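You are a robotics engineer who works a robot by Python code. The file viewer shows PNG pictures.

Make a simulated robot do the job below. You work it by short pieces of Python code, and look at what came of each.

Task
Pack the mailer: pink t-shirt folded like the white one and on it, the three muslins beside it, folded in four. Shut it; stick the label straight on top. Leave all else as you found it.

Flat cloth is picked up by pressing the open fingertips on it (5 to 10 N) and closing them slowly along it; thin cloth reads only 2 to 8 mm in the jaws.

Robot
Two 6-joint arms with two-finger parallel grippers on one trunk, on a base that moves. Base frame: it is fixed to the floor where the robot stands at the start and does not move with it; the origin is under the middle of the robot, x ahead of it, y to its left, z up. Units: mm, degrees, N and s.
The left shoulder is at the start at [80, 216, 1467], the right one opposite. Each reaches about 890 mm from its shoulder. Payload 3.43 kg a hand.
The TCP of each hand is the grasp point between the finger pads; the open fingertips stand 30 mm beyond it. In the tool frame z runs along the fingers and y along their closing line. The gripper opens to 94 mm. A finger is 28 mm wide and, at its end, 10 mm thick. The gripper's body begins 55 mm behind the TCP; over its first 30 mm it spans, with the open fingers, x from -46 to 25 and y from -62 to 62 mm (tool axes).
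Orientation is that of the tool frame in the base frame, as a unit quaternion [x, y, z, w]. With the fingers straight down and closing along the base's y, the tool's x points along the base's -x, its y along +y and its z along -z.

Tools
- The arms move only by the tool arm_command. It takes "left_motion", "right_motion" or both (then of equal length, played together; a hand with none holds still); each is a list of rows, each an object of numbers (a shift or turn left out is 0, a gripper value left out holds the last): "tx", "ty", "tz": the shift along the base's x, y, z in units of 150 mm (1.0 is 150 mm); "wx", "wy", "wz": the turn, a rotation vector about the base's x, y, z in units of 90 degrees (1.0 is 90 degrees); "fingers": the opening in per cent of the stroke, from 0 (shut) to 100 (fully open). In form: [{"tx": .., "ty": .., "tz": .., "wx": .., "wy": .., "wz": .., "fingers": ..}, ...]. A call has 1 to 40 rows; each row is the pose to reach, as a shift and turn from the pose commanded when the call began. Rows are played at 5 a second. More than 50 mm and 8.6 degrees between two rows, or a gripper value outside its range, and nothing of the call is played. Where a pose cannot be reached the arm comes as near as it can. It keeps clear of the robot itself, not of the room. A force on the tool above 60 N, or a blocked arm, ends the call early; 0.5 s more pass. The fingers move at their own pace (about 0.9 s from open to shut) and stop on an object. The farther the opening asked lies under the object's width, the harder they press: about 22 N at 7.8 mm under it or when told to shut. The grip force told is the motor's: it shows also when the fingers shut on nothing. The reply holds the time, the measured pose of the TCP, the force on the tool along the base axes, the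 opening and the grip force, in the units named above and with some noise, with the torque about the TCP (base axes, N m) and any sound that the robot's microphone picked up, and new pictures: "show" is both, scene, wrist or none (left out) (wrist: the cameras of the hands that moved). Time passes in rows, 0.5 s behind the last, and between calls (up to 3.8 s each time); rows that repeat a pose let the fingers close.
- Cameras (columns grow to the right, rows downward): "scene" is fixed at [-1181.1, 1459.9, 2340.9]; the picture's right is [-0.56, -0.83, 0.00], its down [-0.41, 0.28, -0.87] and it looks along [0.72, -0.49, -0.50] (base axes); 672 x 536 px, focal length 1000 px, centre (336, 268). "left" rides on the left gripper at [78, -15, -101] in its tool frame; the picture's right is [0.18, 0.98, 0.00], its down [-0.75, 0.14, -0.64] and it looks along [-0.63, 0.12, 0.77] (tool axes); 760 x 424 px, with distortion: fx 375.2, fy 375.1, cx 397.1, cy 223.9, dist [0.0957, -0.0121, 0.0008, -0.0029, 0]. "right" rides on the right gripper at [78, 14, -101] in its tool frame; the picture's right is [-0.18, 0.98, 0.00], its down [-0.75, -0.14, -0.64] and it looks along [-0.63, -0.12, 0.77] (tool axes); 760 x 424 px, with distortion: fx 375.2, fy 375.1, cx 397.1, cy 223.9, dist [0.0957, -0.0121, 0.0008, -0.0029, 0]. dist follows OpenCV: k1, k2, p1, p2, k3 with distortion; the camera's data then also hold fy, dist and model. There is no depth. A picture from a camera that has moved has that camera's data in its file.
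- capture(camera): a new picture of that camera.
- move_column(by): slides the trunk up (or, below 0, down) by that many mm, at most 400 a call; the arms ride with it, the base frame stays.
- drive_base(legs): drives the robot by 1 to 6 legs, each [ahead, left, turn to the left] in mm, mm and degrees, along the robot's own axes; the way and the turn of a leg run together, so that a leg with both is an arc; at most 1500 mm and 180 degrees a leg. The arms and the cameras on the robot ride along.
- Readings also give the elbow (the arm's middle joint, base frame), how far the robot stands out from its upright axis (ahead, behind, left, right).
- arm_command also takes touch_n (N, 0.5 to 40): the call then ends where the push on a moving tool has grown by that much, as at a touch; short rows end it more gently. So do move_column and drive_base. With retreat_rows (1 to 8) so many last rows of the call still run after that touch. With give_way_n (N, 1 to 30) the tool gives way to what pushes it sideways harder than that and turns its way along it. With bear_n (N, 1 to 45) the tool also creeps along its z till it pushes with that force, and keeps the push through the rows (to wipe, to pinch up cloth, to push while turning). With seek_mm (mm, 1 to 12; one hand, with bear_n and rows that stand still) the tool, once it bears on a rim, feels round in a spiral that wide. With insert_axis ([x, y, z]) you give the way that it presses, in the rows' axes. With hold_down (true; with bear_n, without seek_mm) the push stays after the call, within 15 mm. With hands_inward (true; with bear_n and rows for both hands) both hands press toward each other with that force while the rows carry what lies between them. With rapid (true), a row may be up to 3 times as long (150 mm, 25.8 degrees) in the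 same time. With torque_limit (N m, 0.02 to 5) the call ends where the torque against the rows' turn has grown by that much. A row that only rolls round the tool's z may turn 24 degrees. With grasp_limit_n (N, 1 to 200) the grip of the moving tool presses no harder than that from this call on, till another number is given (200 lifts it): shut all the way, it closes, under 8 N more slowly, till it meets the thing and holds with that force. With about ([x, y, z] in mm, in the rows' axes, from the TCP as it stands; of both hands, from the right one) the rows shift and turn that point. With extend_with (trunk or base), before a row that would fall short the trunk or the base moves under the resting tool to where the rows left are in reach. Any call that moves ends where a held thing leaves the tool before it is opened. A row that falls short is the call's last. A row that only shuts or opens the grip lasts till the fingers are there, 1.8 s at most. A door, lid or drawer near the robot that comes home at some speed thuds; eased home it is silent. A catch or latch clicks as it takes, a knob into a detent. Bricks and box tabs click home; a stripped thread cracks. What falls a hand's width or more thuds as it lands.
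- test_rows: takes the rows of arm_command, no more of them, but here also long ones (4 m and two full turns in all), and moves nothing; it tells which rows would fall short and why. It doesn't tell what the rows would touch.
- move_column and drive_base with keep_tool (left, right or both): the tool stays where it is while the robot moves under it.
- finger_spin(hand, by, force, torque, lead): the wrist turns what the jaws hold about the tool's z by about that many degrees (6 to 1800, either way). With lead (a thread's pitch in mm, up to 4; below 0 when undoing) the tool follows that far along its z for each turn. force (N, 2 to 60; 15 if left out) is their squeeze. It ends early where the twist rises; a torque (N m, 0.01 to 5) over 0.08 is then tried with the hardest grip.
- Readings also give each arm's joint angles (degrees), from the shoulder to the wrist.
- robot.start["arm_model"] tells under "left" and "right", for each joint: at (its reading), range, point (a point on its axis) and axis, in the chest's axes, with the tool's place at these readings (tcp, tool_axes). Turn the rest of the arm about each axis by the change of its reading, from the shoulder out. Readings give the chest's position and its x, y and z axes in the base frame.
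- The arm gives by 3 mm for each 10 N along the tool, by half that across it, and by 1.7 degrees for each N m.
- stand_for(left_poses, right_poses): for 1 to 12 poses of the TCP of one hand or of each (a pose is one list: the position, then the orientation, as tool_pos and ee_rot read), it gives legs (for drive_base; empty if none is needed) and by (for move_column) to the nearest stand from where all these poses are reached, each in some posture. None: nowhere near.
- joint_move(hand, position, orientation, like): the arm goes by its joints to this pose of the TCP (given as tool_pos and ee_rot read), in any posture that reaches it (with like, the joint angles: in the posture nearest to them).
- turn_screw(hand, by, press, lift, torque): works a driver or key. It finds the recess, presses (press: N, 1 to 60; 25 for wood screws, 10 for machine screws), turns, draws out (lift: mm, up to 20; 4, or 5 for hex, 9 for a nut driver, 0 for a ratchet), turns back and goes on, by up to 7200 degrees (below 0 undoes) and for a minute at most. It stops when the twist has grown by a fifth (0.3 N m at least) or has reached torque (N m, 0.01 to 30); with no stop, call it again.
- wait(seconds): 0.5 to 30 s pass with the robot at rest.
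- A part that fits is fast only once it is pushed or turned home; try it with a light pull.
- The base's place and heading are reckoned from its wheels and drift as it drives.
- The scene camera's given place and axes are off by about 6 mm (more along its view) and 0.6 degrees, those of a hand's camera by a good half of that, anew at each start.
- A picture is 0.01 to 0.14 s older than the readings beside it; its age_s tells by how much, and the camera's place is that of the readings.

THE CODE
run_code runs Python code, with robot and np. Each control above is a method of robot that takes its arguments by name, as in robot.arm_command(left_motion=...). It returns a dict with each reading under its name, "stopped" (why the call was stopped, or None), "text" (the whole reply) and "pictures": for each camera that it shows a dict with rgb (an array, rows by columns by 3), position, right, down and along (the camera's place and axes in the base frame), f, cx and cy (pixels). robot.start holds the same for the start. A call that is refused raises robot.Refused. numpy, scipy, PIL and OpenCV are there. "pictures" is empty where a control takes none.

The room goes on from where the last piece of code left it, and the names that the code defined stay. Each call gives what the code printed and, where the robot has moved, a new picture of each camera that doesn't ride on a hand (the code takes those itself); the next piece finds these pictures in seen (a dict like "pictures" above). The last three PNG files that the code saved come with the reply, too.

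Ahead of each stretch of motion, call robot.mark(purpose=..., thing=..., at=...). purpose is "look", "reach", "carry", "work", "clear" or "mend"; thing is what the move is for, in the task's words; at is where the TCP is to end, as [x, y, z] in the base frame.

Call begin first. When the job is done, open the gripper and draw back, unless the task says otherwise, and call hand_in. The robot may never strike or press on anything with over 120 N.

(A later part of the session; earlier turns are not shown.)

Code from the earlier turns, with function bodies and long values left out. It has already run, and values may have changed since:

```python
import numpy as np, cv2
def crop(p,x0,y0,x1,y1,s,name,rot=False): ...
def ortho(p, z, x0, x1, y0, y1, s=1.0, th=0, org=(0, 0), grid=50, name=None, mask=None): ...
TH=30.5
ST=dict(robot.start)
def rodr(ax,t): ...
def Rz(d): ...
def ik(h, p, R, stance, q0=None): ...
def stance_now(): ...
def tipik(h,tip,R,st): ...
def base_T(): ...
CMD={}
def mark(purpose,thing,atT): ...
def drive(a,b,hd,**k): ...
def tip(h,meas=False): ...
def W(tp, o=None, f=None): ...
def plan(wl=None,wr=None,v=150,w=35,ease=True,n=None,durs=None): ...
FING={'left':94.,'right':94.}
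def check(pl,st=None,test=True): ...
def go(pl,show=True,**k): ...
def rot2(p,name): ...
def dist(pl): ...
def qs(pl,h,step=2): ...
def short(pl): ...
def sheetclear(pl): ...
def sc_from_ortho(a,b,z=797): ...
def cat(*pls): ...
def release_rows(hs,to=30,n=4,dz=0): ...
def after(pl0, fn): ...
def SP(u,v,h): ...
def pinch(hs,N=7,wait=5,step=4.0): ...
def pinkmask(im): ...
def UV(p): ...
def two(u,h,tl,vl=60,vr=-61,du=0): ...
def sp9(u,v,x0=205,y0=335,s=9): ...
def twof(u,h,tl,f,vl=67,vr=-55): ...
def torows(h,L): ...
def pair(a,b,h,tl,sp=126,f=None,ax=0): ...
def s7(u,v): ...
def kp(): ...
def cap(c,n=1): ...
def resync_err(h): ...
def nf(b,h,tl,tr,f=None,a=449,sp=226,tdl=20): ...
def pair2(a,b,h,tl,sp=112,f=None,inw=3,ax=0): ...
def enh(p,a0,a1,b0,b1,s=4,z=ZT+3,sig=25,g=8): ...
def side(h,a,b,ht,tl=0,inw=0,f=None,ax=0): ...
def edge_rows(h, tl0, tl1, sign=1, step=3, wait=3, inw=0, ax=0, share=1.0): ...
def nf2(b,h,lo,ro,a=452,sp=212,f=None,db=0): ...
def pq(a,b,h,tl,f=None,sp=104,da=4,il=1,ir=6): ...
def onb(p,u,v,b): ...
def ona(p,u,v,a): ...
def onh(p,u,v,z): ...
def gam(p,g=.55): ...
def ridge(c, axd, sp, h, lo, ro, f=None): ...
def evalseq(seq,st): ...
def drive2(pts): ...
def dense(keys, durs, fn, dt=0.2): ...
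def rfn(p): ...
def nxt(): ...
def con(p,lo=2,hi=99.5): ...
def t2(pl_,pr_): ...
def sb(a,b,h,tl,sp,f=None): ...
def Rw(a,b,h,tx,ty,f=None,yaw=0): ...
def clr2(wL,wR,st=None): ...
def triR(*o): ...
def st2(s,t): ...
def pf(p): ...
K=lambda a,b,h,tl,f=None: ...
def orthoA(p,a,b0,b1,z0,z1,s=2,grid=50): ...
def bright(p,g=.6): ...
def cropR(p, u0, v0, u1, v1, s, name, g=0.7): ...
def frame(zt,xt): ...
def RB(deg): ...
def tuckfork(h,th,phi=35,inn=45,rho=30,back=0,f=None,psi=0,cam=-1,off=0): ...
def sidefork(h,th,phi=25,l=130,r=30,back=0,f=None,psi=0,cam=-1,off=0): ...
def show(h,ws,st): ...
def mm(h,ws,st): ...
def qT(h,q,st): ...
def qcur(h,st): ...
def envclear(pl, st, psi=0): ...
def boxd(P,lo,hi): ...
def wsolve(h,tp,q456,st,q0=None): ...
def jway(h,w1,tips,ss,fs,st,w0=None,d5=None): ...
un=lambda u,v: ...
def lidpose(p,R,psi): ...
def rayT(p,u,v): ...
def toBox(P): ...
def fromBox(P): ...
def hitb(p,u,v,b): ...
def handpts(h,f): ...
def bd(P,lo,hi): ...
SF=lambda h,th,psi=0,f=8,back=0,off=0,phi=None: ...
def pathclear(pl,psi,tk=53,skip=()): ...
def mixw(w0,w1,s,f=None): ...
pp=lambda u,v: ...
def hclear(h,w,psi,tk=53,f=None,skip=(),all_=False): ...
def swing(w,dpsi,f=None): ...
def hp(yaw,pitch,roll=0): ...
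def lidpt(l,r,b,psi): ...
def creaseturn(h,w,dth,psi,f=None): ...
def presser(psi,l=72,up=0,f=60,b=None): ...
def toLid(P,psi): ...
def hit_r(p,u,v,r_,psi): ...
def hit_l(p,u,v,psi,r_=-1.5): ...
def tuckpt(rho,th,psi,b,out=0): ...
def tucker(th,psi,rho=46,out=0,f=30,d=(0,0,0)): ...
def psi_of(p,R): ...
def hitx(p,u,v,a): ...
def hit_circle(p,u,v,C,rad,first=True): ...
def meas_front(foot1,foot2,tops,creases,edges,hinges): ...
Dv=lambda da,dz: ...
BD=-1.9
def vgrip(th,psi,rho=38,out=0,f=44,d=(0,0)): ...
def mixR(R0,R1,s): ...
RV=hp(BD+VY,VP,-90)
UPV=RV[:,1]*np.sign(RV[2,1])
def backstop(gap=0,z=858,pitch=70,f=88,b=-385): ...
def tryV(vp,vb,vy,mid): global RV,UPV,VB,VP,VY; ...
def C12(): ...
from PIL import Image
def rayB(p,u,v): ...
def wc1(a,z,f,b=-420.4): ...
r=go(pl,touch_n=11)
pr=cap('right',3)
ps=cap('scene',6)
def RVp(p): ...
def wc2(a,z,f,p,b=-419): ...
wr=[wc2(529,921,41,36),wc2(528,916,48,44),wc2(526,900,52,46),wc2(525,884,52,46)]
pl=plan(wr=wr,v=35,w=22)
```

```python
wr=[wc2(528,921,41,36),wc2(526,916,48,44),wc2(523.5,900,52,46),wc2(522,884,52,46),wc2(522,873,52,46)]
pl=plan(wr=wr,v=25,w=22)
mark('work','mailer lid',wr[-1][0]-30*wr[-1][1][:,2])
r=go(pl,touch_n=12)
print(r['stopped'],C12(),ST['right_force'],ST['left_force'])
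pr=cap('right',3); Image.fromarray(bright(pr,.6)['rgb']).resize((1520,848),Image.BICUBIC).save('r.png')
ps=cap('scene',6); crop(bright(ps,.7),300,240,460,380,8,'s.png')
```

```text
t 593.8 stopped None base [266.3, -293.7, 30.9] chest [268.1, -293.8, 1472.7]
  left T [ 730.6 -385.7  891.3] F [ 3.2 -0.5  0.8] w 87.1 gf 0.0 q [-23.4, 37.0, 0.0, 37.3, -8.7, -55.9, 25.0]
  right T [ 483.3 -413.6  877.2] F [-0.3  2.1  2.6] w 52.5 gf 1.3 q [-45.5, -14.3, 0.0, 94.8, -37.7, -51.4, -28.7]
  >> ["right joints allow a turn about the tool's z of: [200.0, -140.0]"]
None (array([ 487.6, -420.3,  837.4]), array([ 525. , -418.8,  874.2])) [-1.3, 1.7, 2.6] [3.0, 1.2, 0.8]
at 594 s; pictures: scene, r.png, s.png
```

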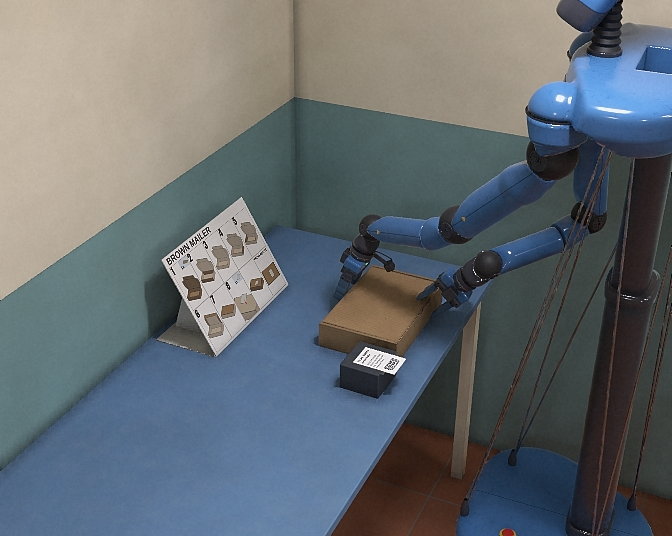

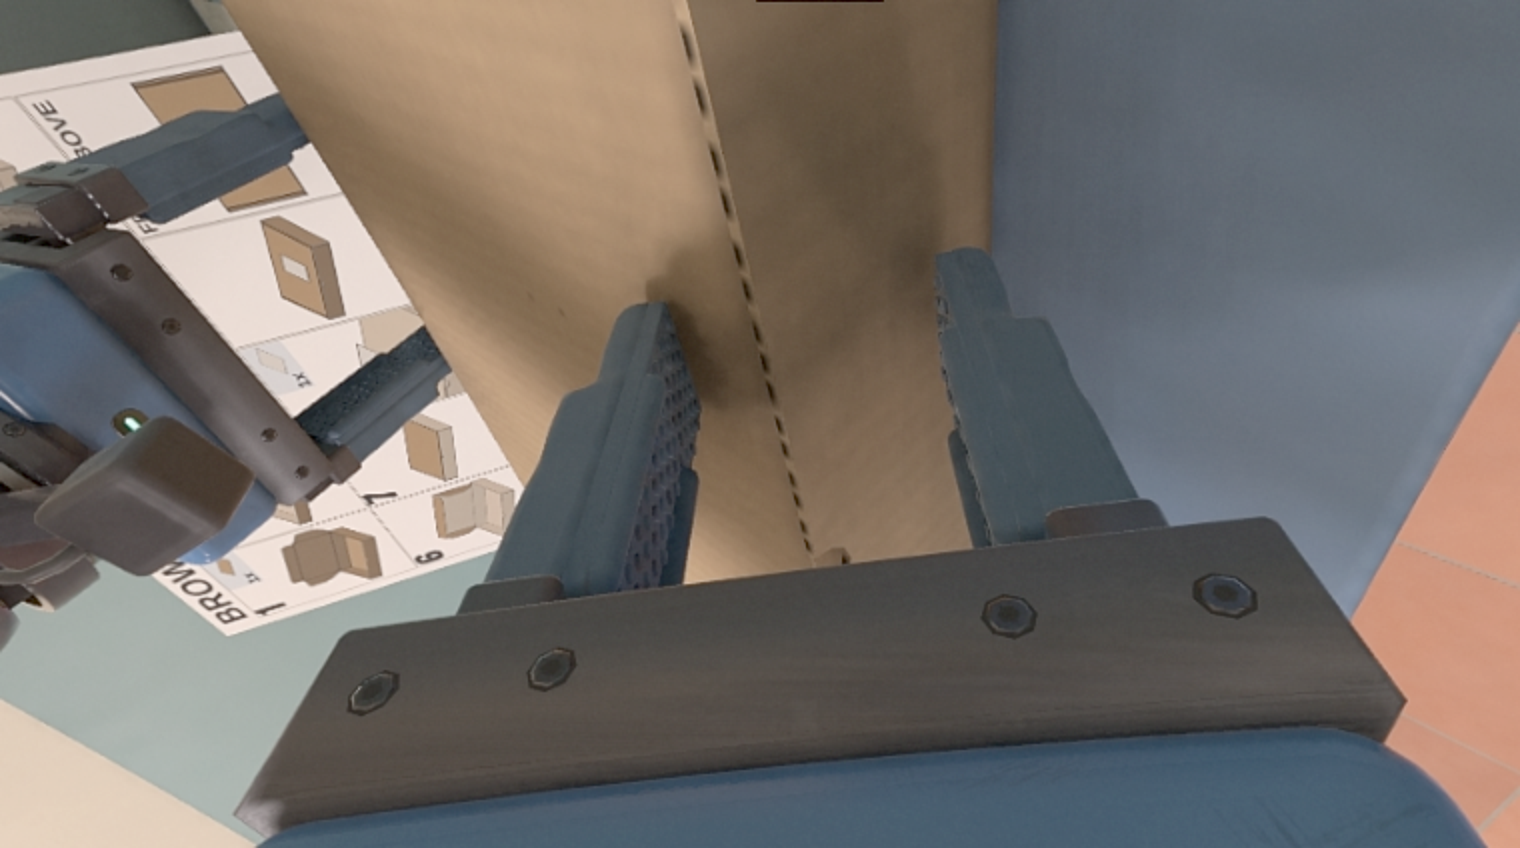

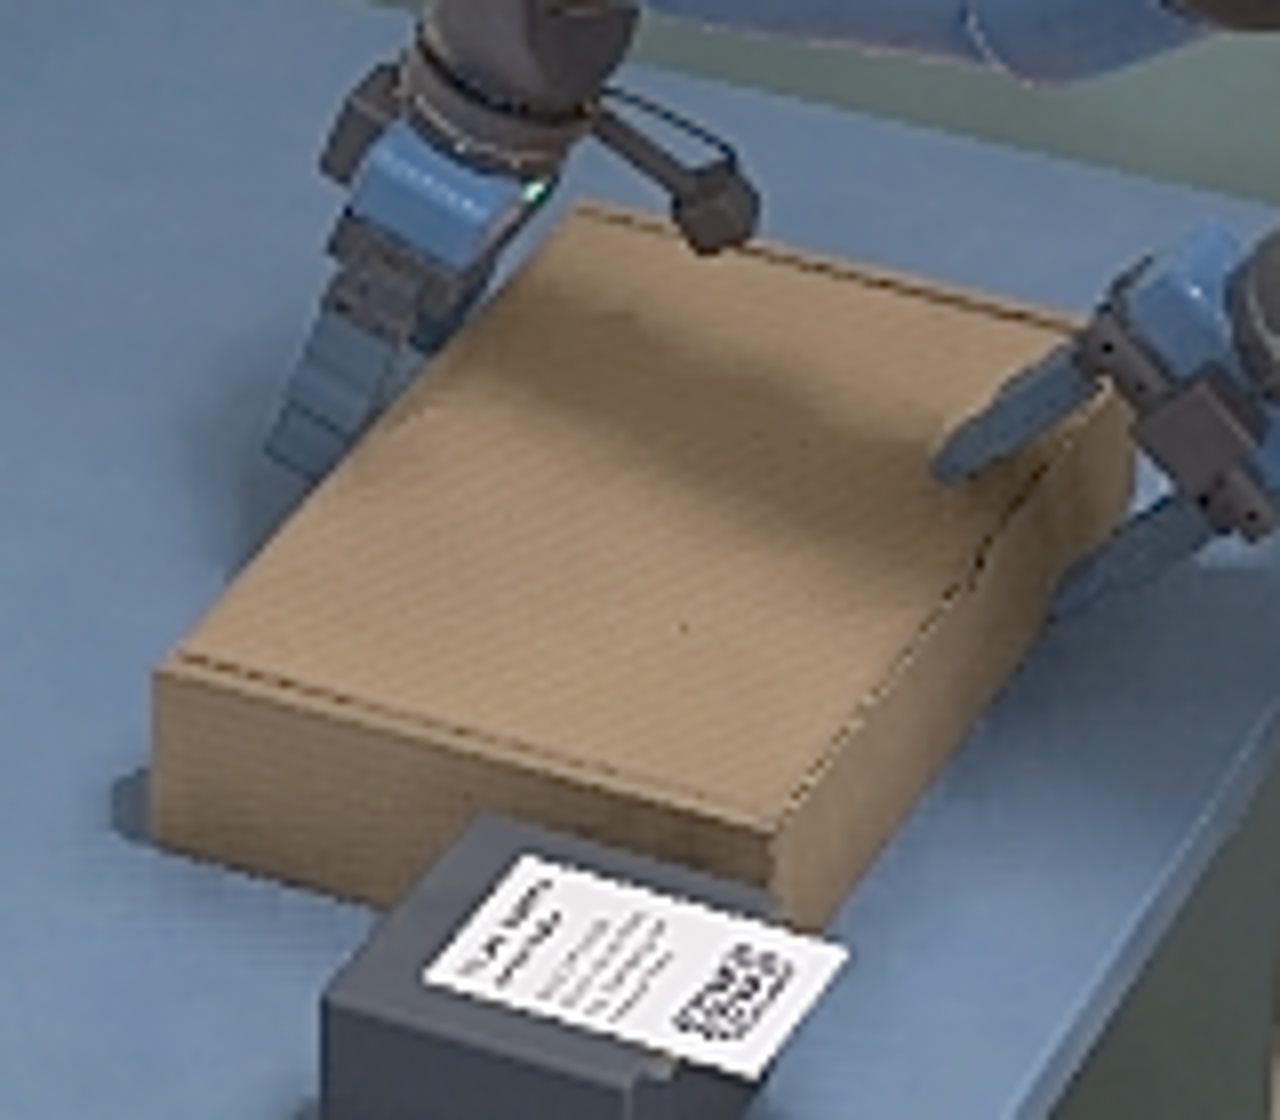

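```python
t0=tip('right'); 
pl=plan(wr=[W(t0+[0,0,-7],None,None)],v=8,ease=False)
mark('work','mailer lid',CMD['right'][0]+[0,0,-7])
r=go(pl,touch_n=6)
print(r['stopped'],C12(),ST['right_force'],ST['left_force'])
pr=cap('right',3); Image.fromarray(bright(pr,.6)['rgb']).resize((1520,848),Image.BICUBIC).save('r.png')
ps=cap('scene',6); crop(bright(ps,.7),300,240,460,380,8,'s.png')
```

```text
t 595.3 stopped stopped in row 5 (right hand): the force on the tool changed by as much as was asked; the commanded pose now lies on the row's line, as far along as the tool got base [266.3, -293.7, 30.9] chest [268.2, -293.7, 1472.6]
  left T [ 730.7 -385.6  891.1] F [ 2.7 -0.5  1.1] w 87.1 gf 0.1 q [-23.4, 37.0, 0.0, 37.3, -8.7, -55.9, 25.0]
  right T [ 483.  -413.6  874.8] F [-0.4  1.3  3.8] w 52.8 gf 0.9 q [-45.8, -14.2, 0.0, 94.1, -38.6, -51.0, -27.8]
  >> ["right joints allow a turn about the tool's z of: [200.0, -140.0]", "stopped in row 5 (right hand): the force on the tool changed by as much as was asked; the commanded pose now lies on the row's line, as far along as the tool got"]
stopped in row 5 (right hand): the force on the tool changed by as much as was asked; the commanded pose now lies on the row's line, as far along as the tool got (array([ 487.4, -420.4,  834.9]), array([ 524.8, -418.8,  872.2])) [-1.0, 0.9, 3.8] [2.6, 1.0, 1.1]
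at 595 s; pictures: scene, r.png, s.png
```

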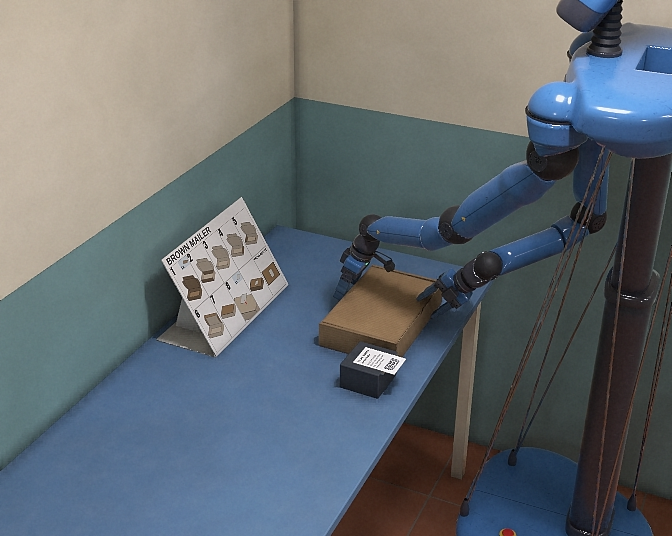

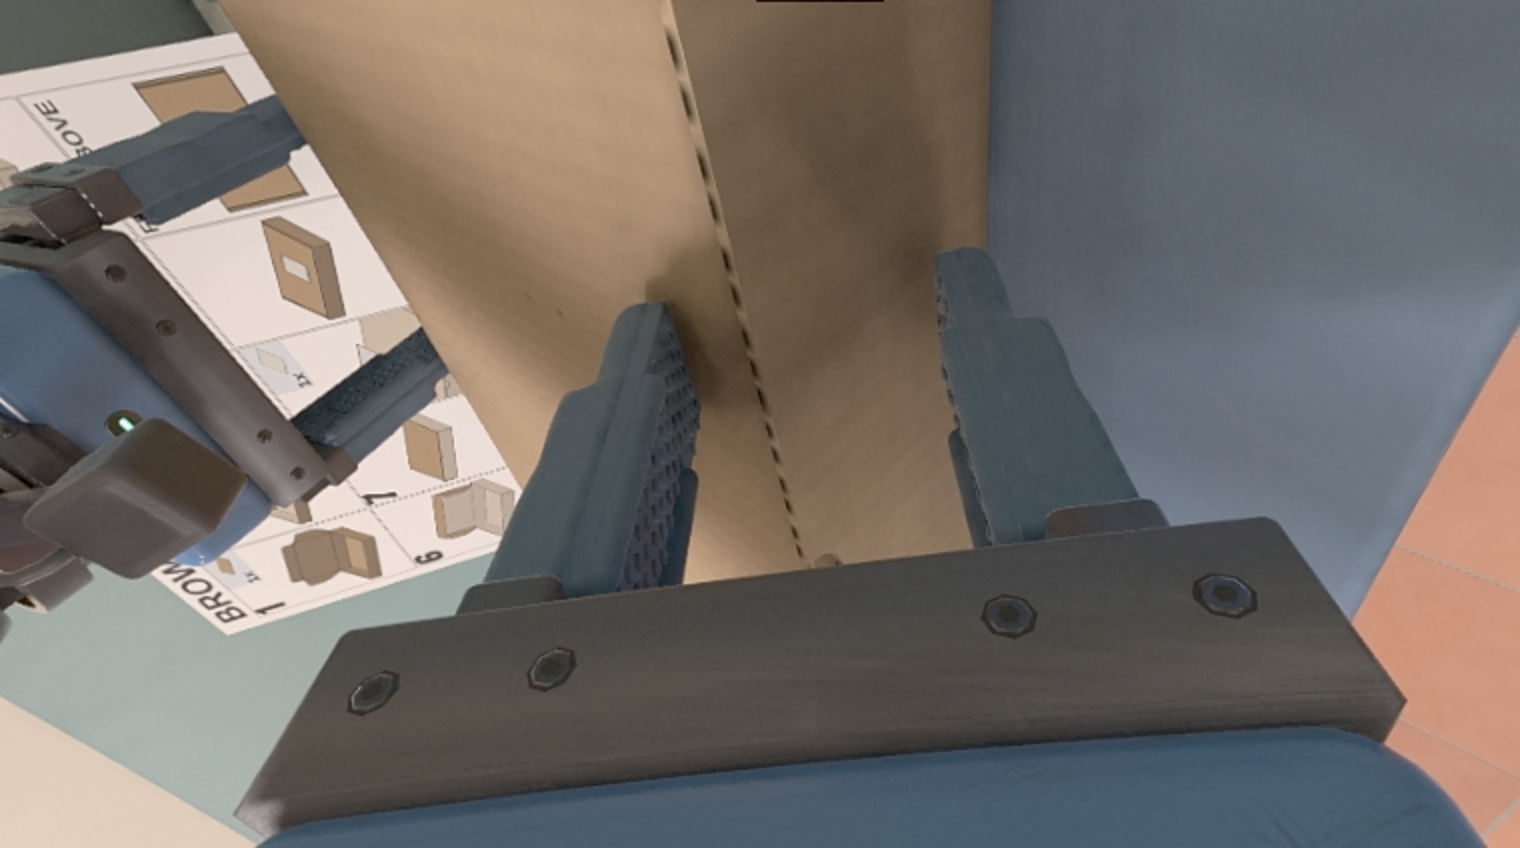

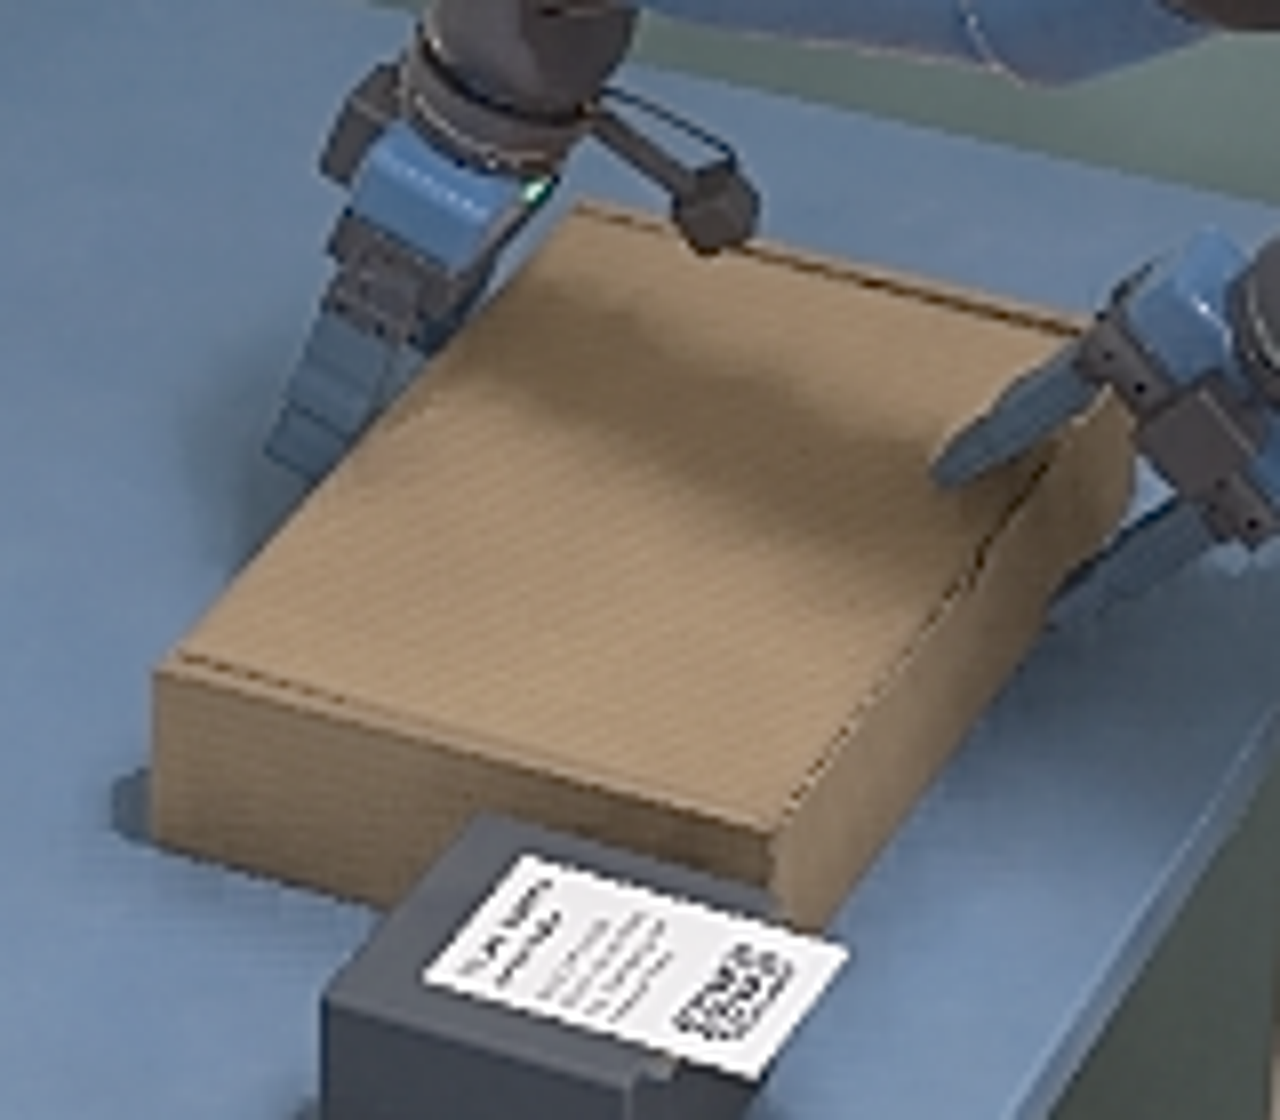

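```python
ps=cap('scene',10)
crop(bright(ps,.8),330,332,420,404,14,'s.png')
ortho(bright(ps,.8),868,430,760,-560,20,s=2.4,th=TH,name='o.png')
st=stance_now(); print(st)
for pit in (0,10,20,30):
  for roll in (90,-90):
    R=hp(0,pit,roll)
    o=[]
    for t in ([440,-81,868],[478,-81,868],[572,-357,890]):
        q,m=ik('left',np.array(t,float)-30*R[:,2],R,st); o.append((None if q is None else np.round(q).tolist(),round(m)))
    print(pit,roll,R[:,0].round(1),o)
```

```text
(np.float64(82.02492362885843), np.float64(-389.18227336773697), 0.3999999999999986, np.float64(1472.6))
0 90 [-0.  1. -0.] [([64.0, -21.0, 65.0, 109.0, -72.0, 131.0], 41), ([48.0, -18.0, 64.0, 122.0, -61.0, 127.0], 42), ([-47.0, -2.0, 56.0, -120.0, -56.0, 46.0], 44)]
0 -90 [-0. -1. -0.] [([64.0, -21.0, 65.0, 109.0, -72.0, -49.0], 43), ([48.0, -18.0, 64.0, 122.0, -61.0, -53.0], 42), ([-47.0, -2.0, 56.0, -120.0, -56.0, -134.0], 38)]
10 90 [-0.  1. -0.] [([62.0, -26.0, 79.0, 99.0, -62.0, 143.0], 29), ([46.0, -23.0, 77.0, 110.0, -50.0, 141.0], 31), ([-46.0, -7.0, 70.0, -103.0, -46.0, 28.0], 59)]
10 -90 [-0. -1. -0.] [([62.0, -26.0, 79.0, 99.0, -62.0, -37.0], 40), ([46.0, -23.0, 77.0, 110.0, -50.0, -39.0], 43), ([-46.0, -7.0, 70.0, -103.0, -46.0, -152.0], 20)]
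20 90 [-0.  1. -0.] [([57.0, -30.0, 90.0, 87.0, -52.0, 157.0], 15), ([43.0, -26.0, 88.0, 92.0, -40.0, 159.0], 13), ([-44.0, -9.0, 80.0, -81.0, -41.0, 7.0], 57)]
20 -90 [-0. -1. -0.] [([57.0, -30.0, 90.0, 87.0, -52.0, -23.0], 36), ([43.0, -26.0, 88.0, 92.0, -40.0, -21.0], 40), ([-44.0, -9.0, 80.0, -81.0, -41.0, -173.0], -1)]
30 90 [-0.  1. -0.] [([50.0, -32.0, 98.0, 70.0, -45.0, 176.0], -4), ([38.0, -28.0, 97.0, 68.0, -36.0, -175.0], -3), ([-42.0, -10.0, 88.0, -58.0, -42.0, -16.0], 56)]
30 -90 [-0. -1. -0.] [([50.0, -32.0, 98.0, 70.0, -45.0, -4.0], 34), ([38.0, -28.0, 97.0, 68.0, -36.0, 5.0], 38), ([-42.0, -10.0, 88.0, -58.0, -42.0, 164.0], 8)]
at 595 s; pictures: s.png, o.png
```

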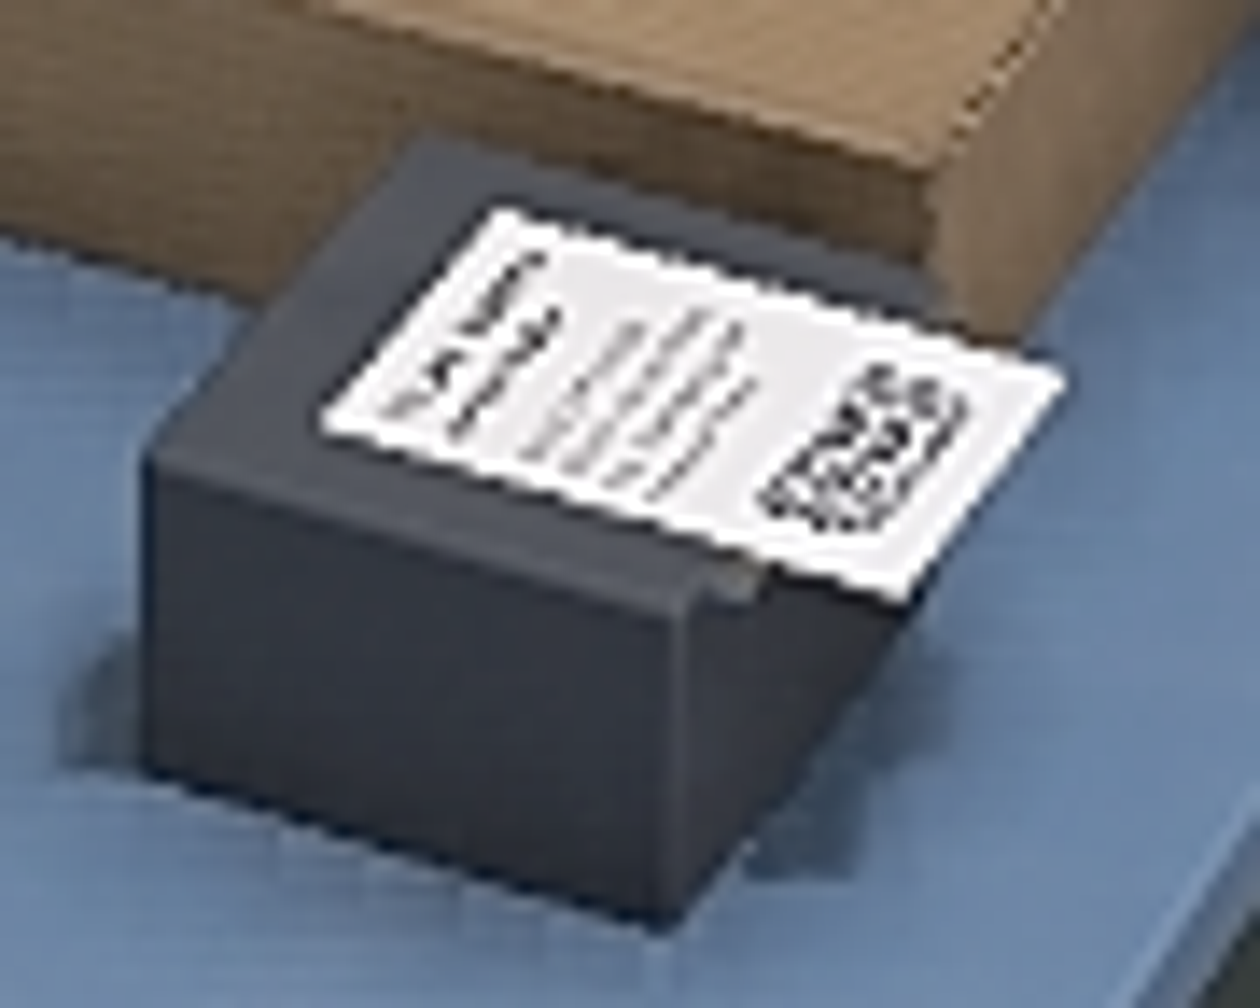

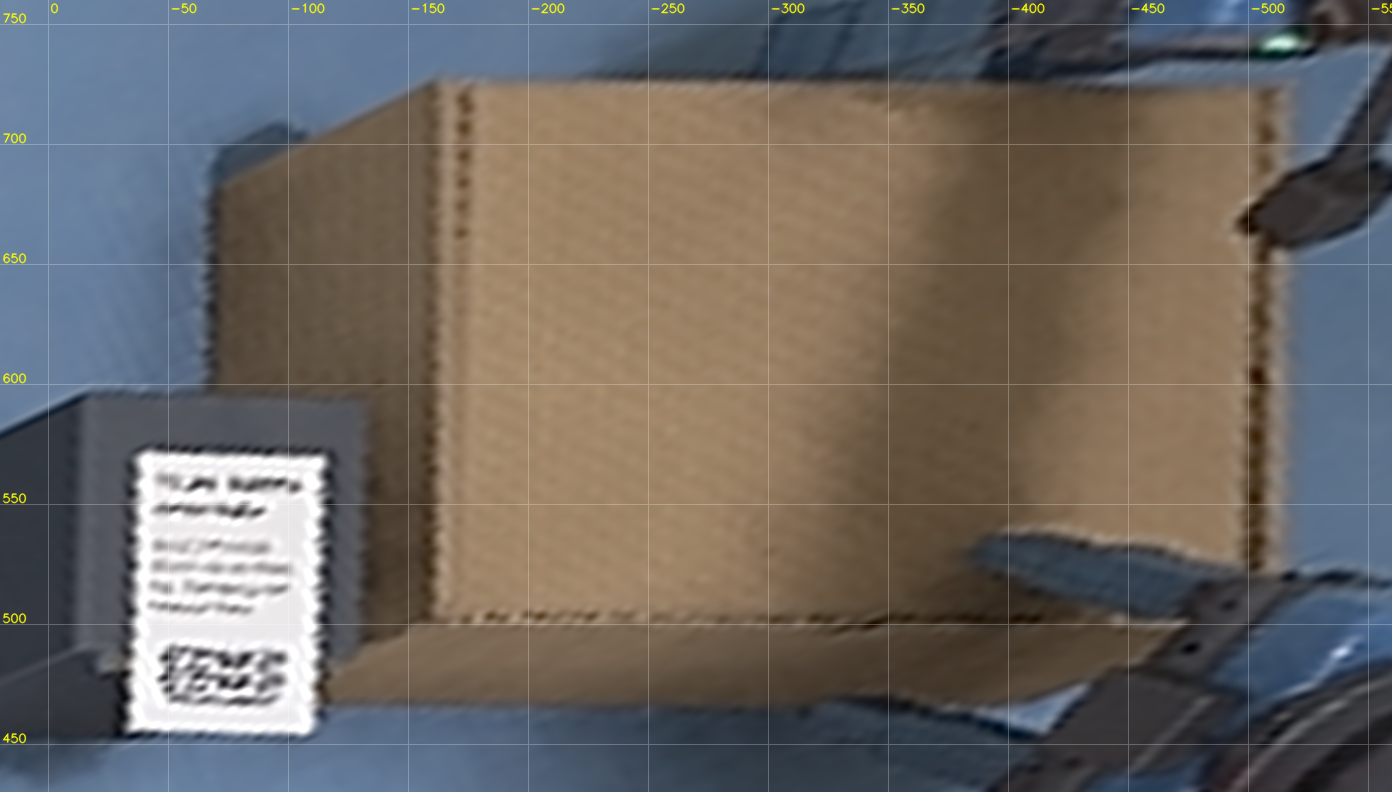

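```python
Lp=[([432,-95,868],hp(-2,0,90)),([472,-95,868],hp(-2,0,90)),([480,-95,930],hp(-2,15,90)),([572,-355,940],hp(-2,12,90)),([572,-355,898],hp(-2,15,90)),([500,-355,900],hp(-2,15,90))]
Rp=[([665,-330,876],hp(-2,72,-90)),([665,-385,876],hp(-2,72,-90)),([550,-330,876],hp(-2,72,-90)),([550,-385,876],hp(-2,72,-90)),([640,-380,980],hp(-2,65,-90))]
res=[]
for z in (1473,1430,1390):
  for a in (20,40,60,82):
    for b in (-260,-230,-200,-170):
      for hd in (-10,0,10):
        s=(a,b,hd,z); m=[]
        for h,PP in(('left',Lp),('right',Rp)):
            for t,R in PP:
                q,mg=tipik(h,np.array(t,float),R,s); m.append(mg if q is None else min(mg,q[2]-5))
        res.append((round(min(m)),s))
for z in (1473,1430,1390): print(sorted([r for r in res if r[1][3]==z],reverse=True)[:6])
```

```text
[(34, (40, -170, -10, 1473)), (34, (40, -200, -10, 1473)), (32, (60, -170, -10, 1473)), (32, (60, -200, -10, 1473)), (32, (20, -200, -10, 1473)), (31, (60, -230, -10, 1473))]
[(28, (20, -170, -10, 1430)), (28, (20, -200, -10, 1430)), (27, (40, -230, -10, 1430)), (26, (40, -170, -10, 1430)), (26, (40, -200, -10, 1430)), (25, (60, -170, -10, 1430))]
[(22, (20, -170, -10, 1390)), (22, (20, -200, -10, 1390)), (22, (20, -230, -10, 1390)), (20, (40, -170, -10, 1390)), (20, (40, -200, -10, 1390)), (20, (40, -230, -10, 1390))]
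at 595 s; pictures: none, as the robot has not moved
```

```python
S2=(50,-215,0.4,1473)
for h,PP in(('left',Lp),('right',Rp)):
    for t,R in PP:
        q,mg=tipik(h,np.array(t,float),R,S2); print(h,t,np.round(q),round(mg))
evalseq([(W(*Lp[4]),W(*Rp[0])),(W(*Lp[4]),W([665,-357,876],hp(-2,72,-90))),(W(*Lp[3]),W(*Rp[4]))],S2)
st=stance_now(); dS=np.array([S2[0]-st[0],S2[1]-st[1],0]); print(dS)
print(tip('left'),CMD['left'][1].round(2),tip('right'),CMD['right'][1].round(2))
tl=tip('left'); tr=tip('right')
Lmid=W(np.array([470,-100,960])-dS,hp(-2,42,55),34); Rmid=W(np.array([610,-370,975])-dS,hp(-2,62,-90),30)
wl=[W(tl+[5,0,14],None,88),W(tl+[0,5,60],None,80),W(tl+[-70,45,120],hp(-2,64,12),60),Lmid]
wr=[W(tr+[-2,0,14],None,52),W(tr+[5,-10,55],None,48),W(tr+[50,-60,95],mixR(CMD['right'][1],Rmid[1],.5),40),Rmid]
pl=plan(wl,wr,v=130,w=32); check(pl)
for (p_,R,f),(p2,R2,f2) in zip(pl['left'],pl['right']):
    q=ik('left',p_,R,st)[0]; print((p_+30*R[:,2]).round(),np.round(q),(p2+30*R2[:,2]).round())
```

```text
left [432, -95, 868] [ -52.  -19.   64. -121.  -63.   53.] 43
left [472, -95, 868] [ -39.  -16.   62. -133.  -55.   58.] 31
left [480, -95, 930] [-36. -27.  97. -94. -32.  14.] 39
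left [572, -355, 940] [-59.  14.  57. -89. -55.  16.] 48
left [572, -355, 898] [-58.  18.  44. -92. -53.  24.] 42
left [500, -355, 900] [-68.  10.  56. -85. -62.  19.] 39
right [665, -330, 876] [-12.  20.  69.  -5. -71. -75.] 44
right [665, -385, 876] [ -5.  18.  72.  -3. -72. -82.] 43
right [550, -330, 876] [-16.   1.  94.  -6. -77. -71.] 38
right [550, -385, 876] [ -7.  -1.  96.  -3. -77. -80.] 38
right [640, -380, 980] [ -7.  10.  99.  -4. -85. -81.] 30
[ 572. -355.  898.] [ 665. -330.  876.] mg 42 44 cl 34 Lq3,q6 [44. 24.] Rq [-12.  20.  69.  -5. -71. -75.]
[ 572. -355.  898.] [ 665. -357.  876.] mg 42 44 cl 26 Lq3,q6 [44. 24.] Rq [ -9.  19.  71.  -4. -71. -78.]
[ 572. -355.  940.] [ 640. -380.  980.] mg 48 30 cl 42 Lq3,q6 [57. 16.] Rq [ -7.  10.  99.  -4. -85. -81.]
[-32.  174.2   0. ]
[ 741.  -385.7  862.8] [[-0.9  0.   0.3]
 [ 0.   1.  -0. ]
 [-0.3  0.  -0.9]] [ 504.2 -412.5  853.6] [[ 0.  -0.7  0.7]
 [-1.  -0.   0. ]
 [-0.  -0.7 -0.7]]
left N 16 min margin 27 at 14 max step 28.5 6.0
right N 16 min margin 33 at 15 max step 22.5 2.1
min arm clearance 49 at 8
every row is in reach
[ 745. -386.  873.] [-23.  37.  39.  -8. -58.  24.] [ 502. -413.  863.]
[ 745. -385.  895.] [-23.  35.  48.  -8. -64.  23.] [ 504. -415.  885.]
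[ 742. -381.  919.] [-23.  32.  56.  -7. -70.  22.] [ 508. -421.  906.]
[ 734. -376.  939.] [-23.  29.  64.  -8. -74.  19.] [ 515. -430.  919.]
[ 718. -366.  958.] [-23.  25.  75.  -8. -78.  15.] [ 526. -442.  931.]
[ 698. -355.  974.] [-22.  20.  84.  -8. -82.  11.] [ 538. -456.  940.]
[ 677. -344.  982.] [-22.  16.  92.  -9. -83.   8.] [ 551. -469.  947.]
[ 658. -335.  983.] [-23.  11.  97. -10. -83.   4.] [ 562. -480.  952.]
[ 639. -326.  983.] [-24.   7. 102. -12. -81.  -0.] [ 573. -490.  957.]
[ 619. -317.  982.] [-24.   2. 107. -14. -78.  -5.] [ 584. -500.  962.]
[ 599. -309.  981.] [-25.  -3. 111. -16. -75.  -9.] [ 594. -509.  966.]
[ 578. -300.  978.] [-26.  -8. 114. -18. -71. -12.] [ 605. -518.  969.]
[ 556. -292.  975.] [-27. -14. 117. -20. -66. -15.] [ 616. -526.  972.]
[ 533. -284.  970.] [-28. -19. 119. -22. -61. -18.] [ 627. -534.  974.]
[ 512. -277.  963.] [-29. -24. 120. -24. -55. -19.] [ 637. -541.  975.]
[ 502. -274.  960.] [-30. -26. 120. -26. -52. -19.] [ 642. -544.  975.]
at 595 s; pictures: scene
```

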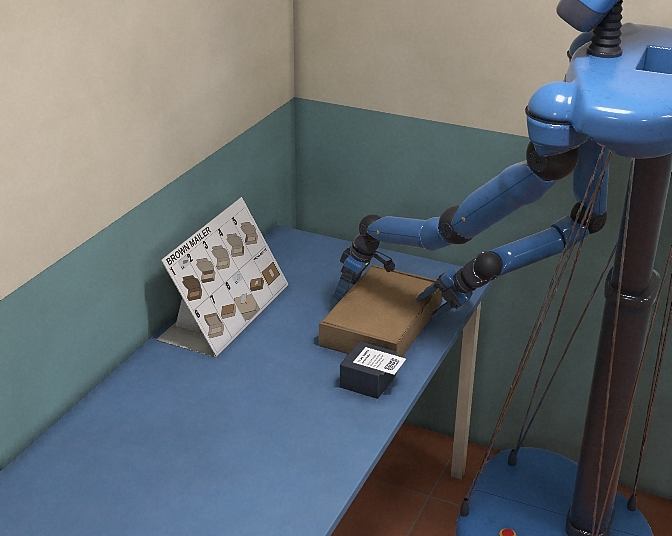

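```python
mark('clear','mailer',Lmid[0]-30*Lmid[1][:,2])
r=go(pl)
ps=cap('scene',6); crop(bright(ps,.7),300,240,460,400,7,'s.png')
pr=cap('right',3); Image.fromarray(bright(pr,.7)['rgb']).resize((1520,848),Image.BICUBIC).save('r.png')
pL=cap('left',3); rot2(bright(pL,.7),'l.png')
PR0,PL0=pr,pL
```

```text
t 599.0 stopped None base [266.3, -293.7, 30.9] chest [268.4, -293.6, 1472.7]
  left T [ 480.2 -273.7  980.6] F [ 3.7 -0.9  1.4] w 35.3 gf 0.0 q [-30.2, -26.2, 0.0, 120.4, -25.8, -52.3, -18.9]
  right T [ 628.  -543.3 1000.9] F [-1.4  0.9  0. ] w 31.1 gf 0.0 q [-9.3, 4.1, 0.0, 105.1, -5.5, -82.2, -79.1]
  >> ["left joints allow a turn about the tool's z of: [150.0, -190.0]", "right joints allow a turn about the tool's z of: [250.0, -90.0]"]
at 599 s; pictures: scene, s.png, r.png, l.png
```

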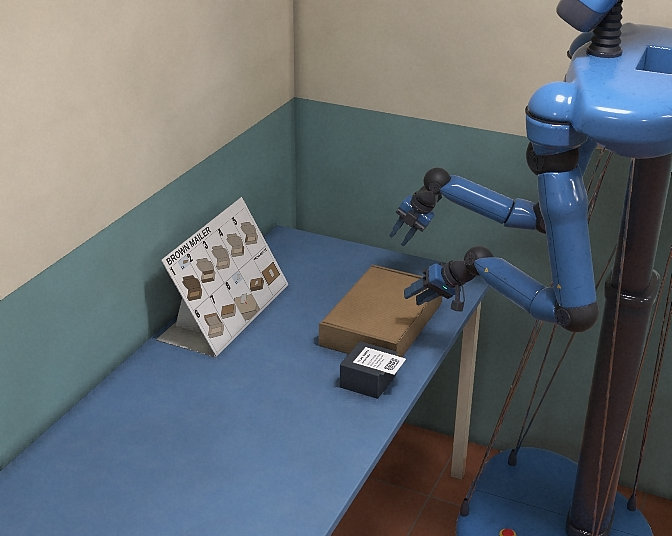

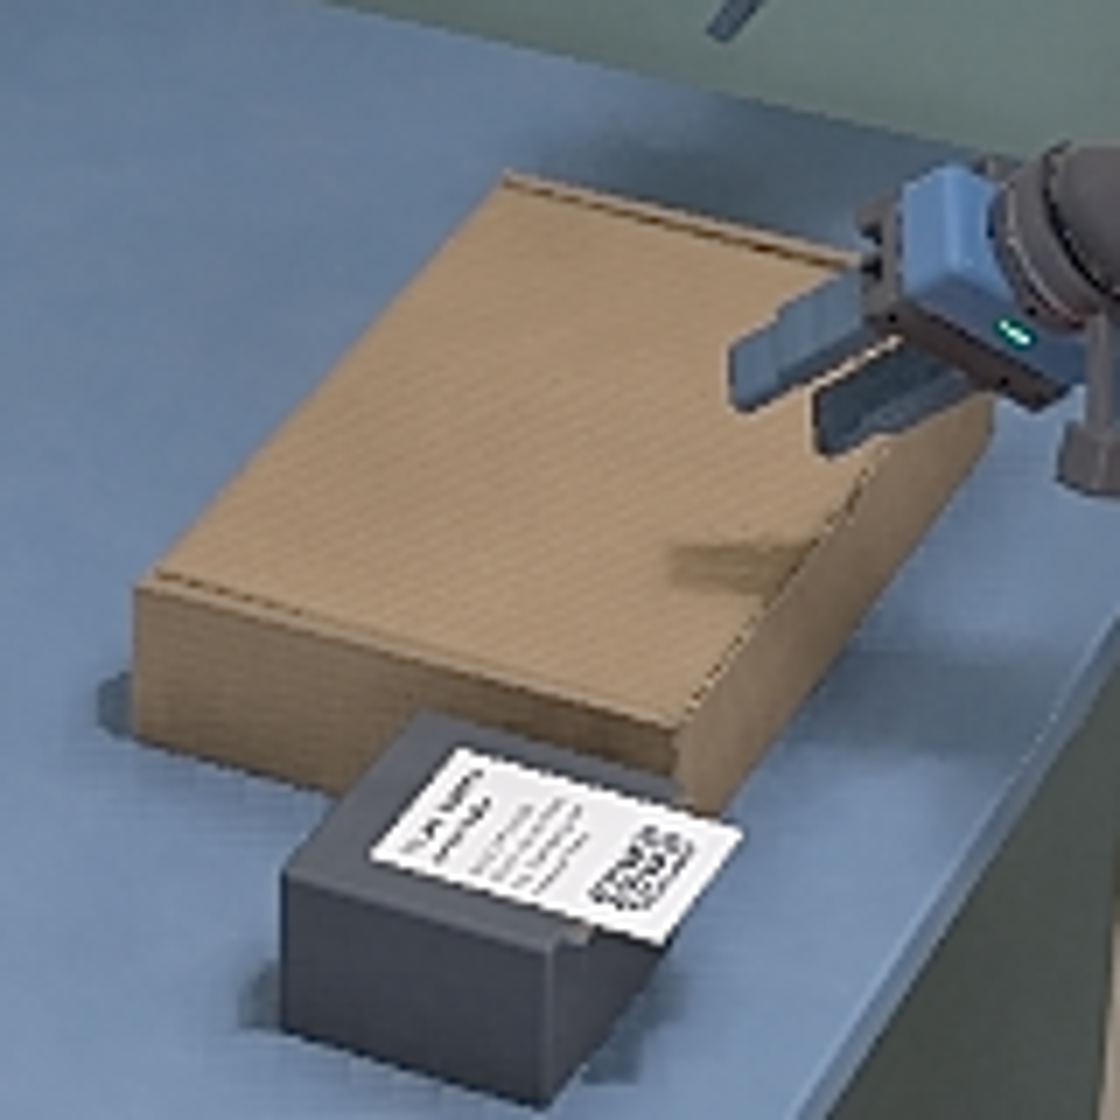

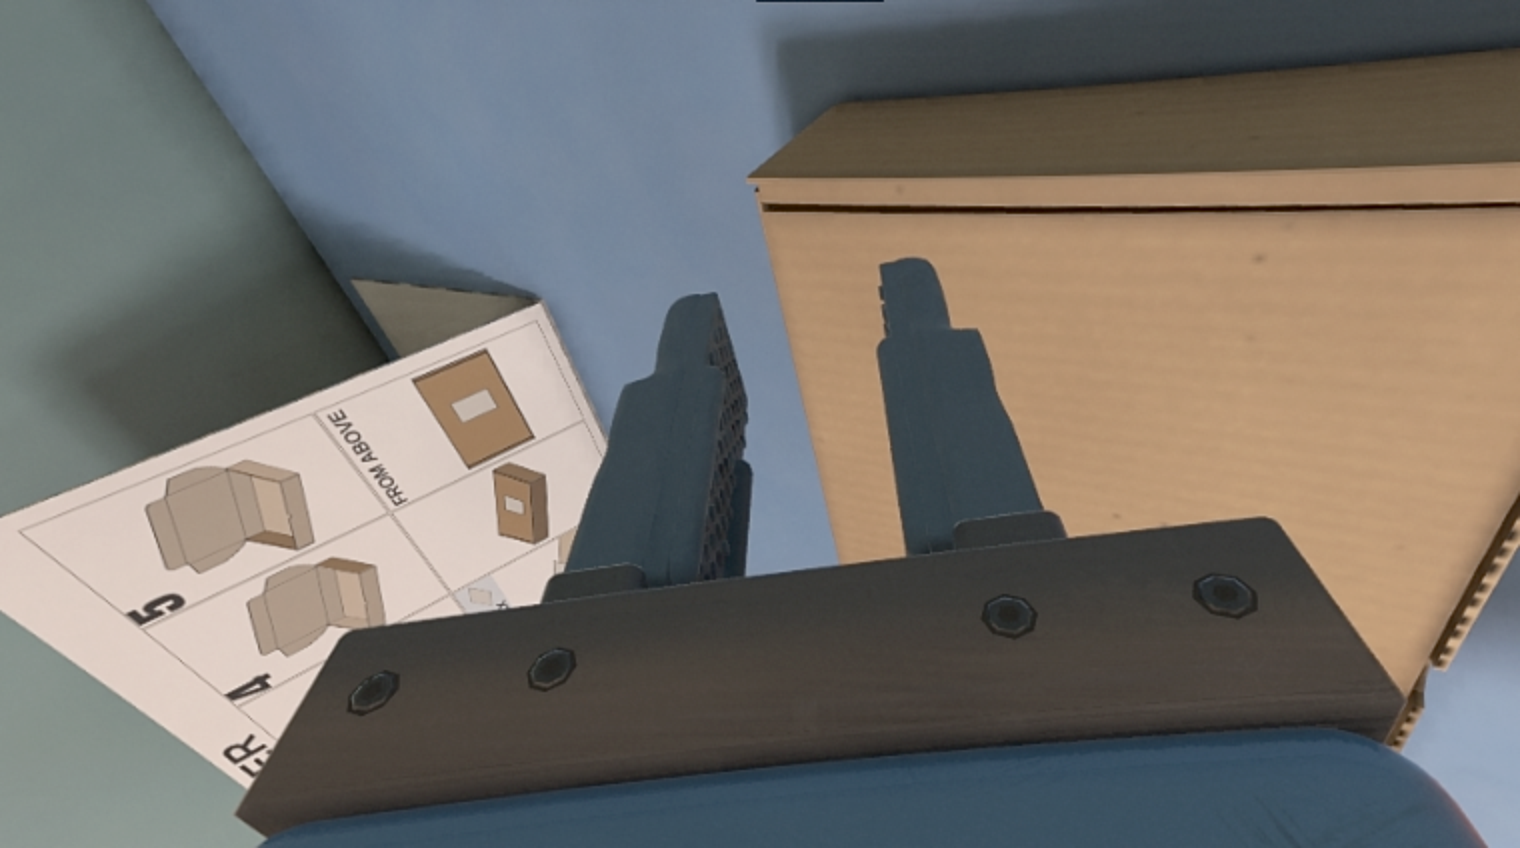

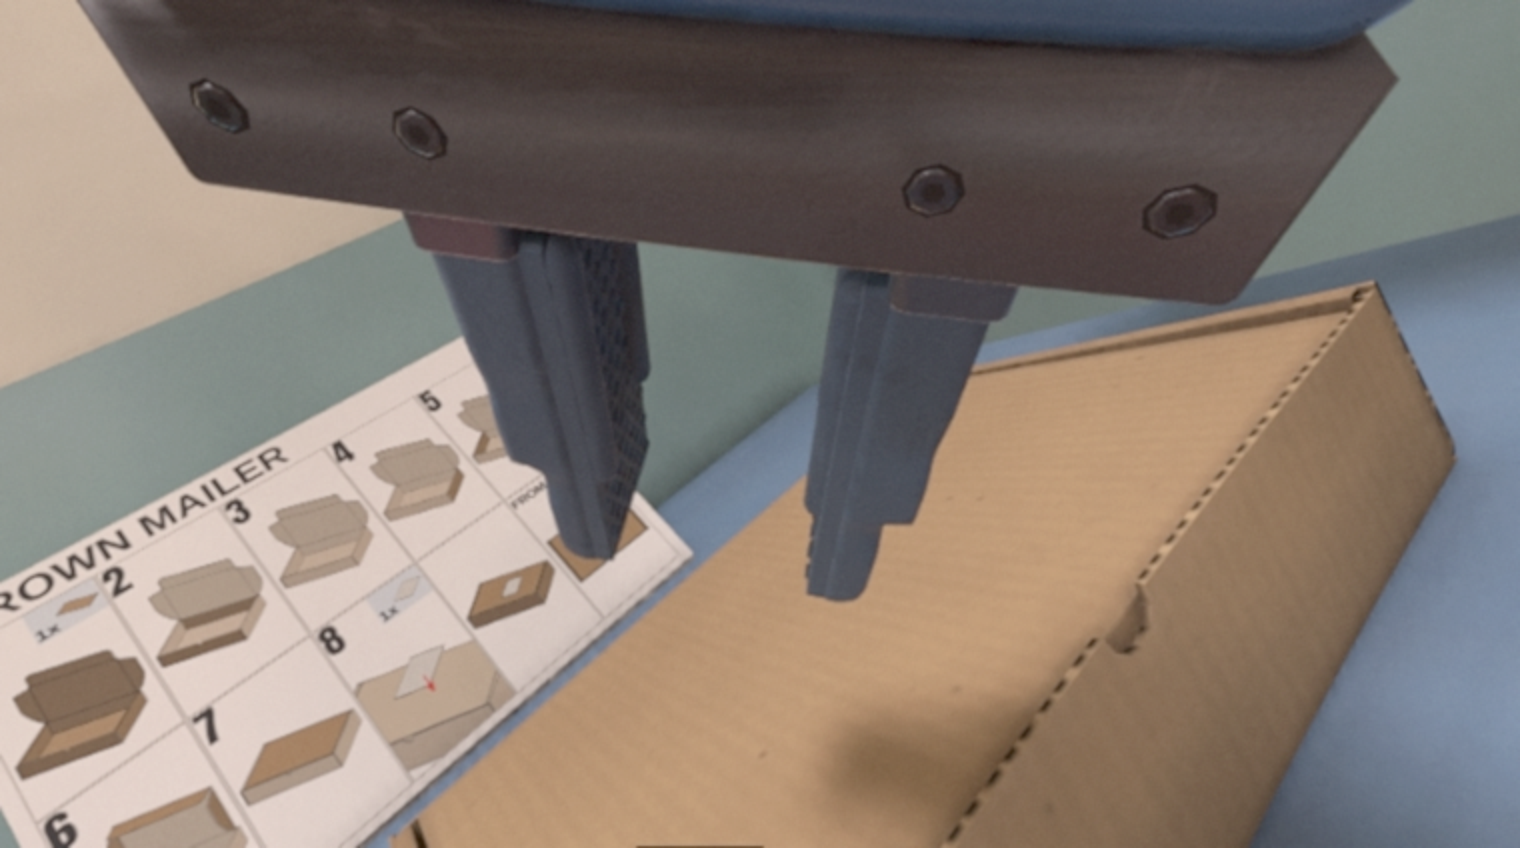

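```python
bt=base_T(); print(bt, stance_now())
mark('reach','label',CMD['left'][0]+dS)
r=drive(bt[0]+dS[0],bt[1]+dS[1],bt[2])
st=stance_now(); print(st)
pr=cap('right',3); Image.fromarray(bright(pr,.7)['rgb']).resize((1520,848),Image.BICUBIC).save('r.png')
pL=cap('left',3); rot2(bright(pL,.7),'l.png')
PR1,PL1=pr,pL
```

```text
(np.float64(80.38782822401956), np.float64(-388.2179504781116), 0.3999999999999986) (np.float64(82.24800329724278), np.float64(-389.197618124285), 0.3999999999999986, np.float64(1472.7))
t 601.3 stopped None base [152.8, -161.7, 30.8] chest [154.0, -161.5, 1472.7]
  left T [ 448.8 -102.9  980.2] F [ 1.4  0.2 -0.2] w 35.3 gf 0.0 q [-30.1, -26.2, 0.0, 120.3, -25.7, -52.3, -18.9]
  right T [ 596.5 -373.6 1001.7] F [0.  0.  0.4] w 31.1 gf 0.0 q [-9.0, 4.1, 0.0, 105.1, -5.1, -82.2, -79.2]
base T [  49.6 -216.9    0.3]
(np.float64(50.72344508984127), np.float64(-217.31401730725486), 0.3000000000000007, np.float64(1472.7))
at 601 s; pictures: scene, r.png, l.png
```

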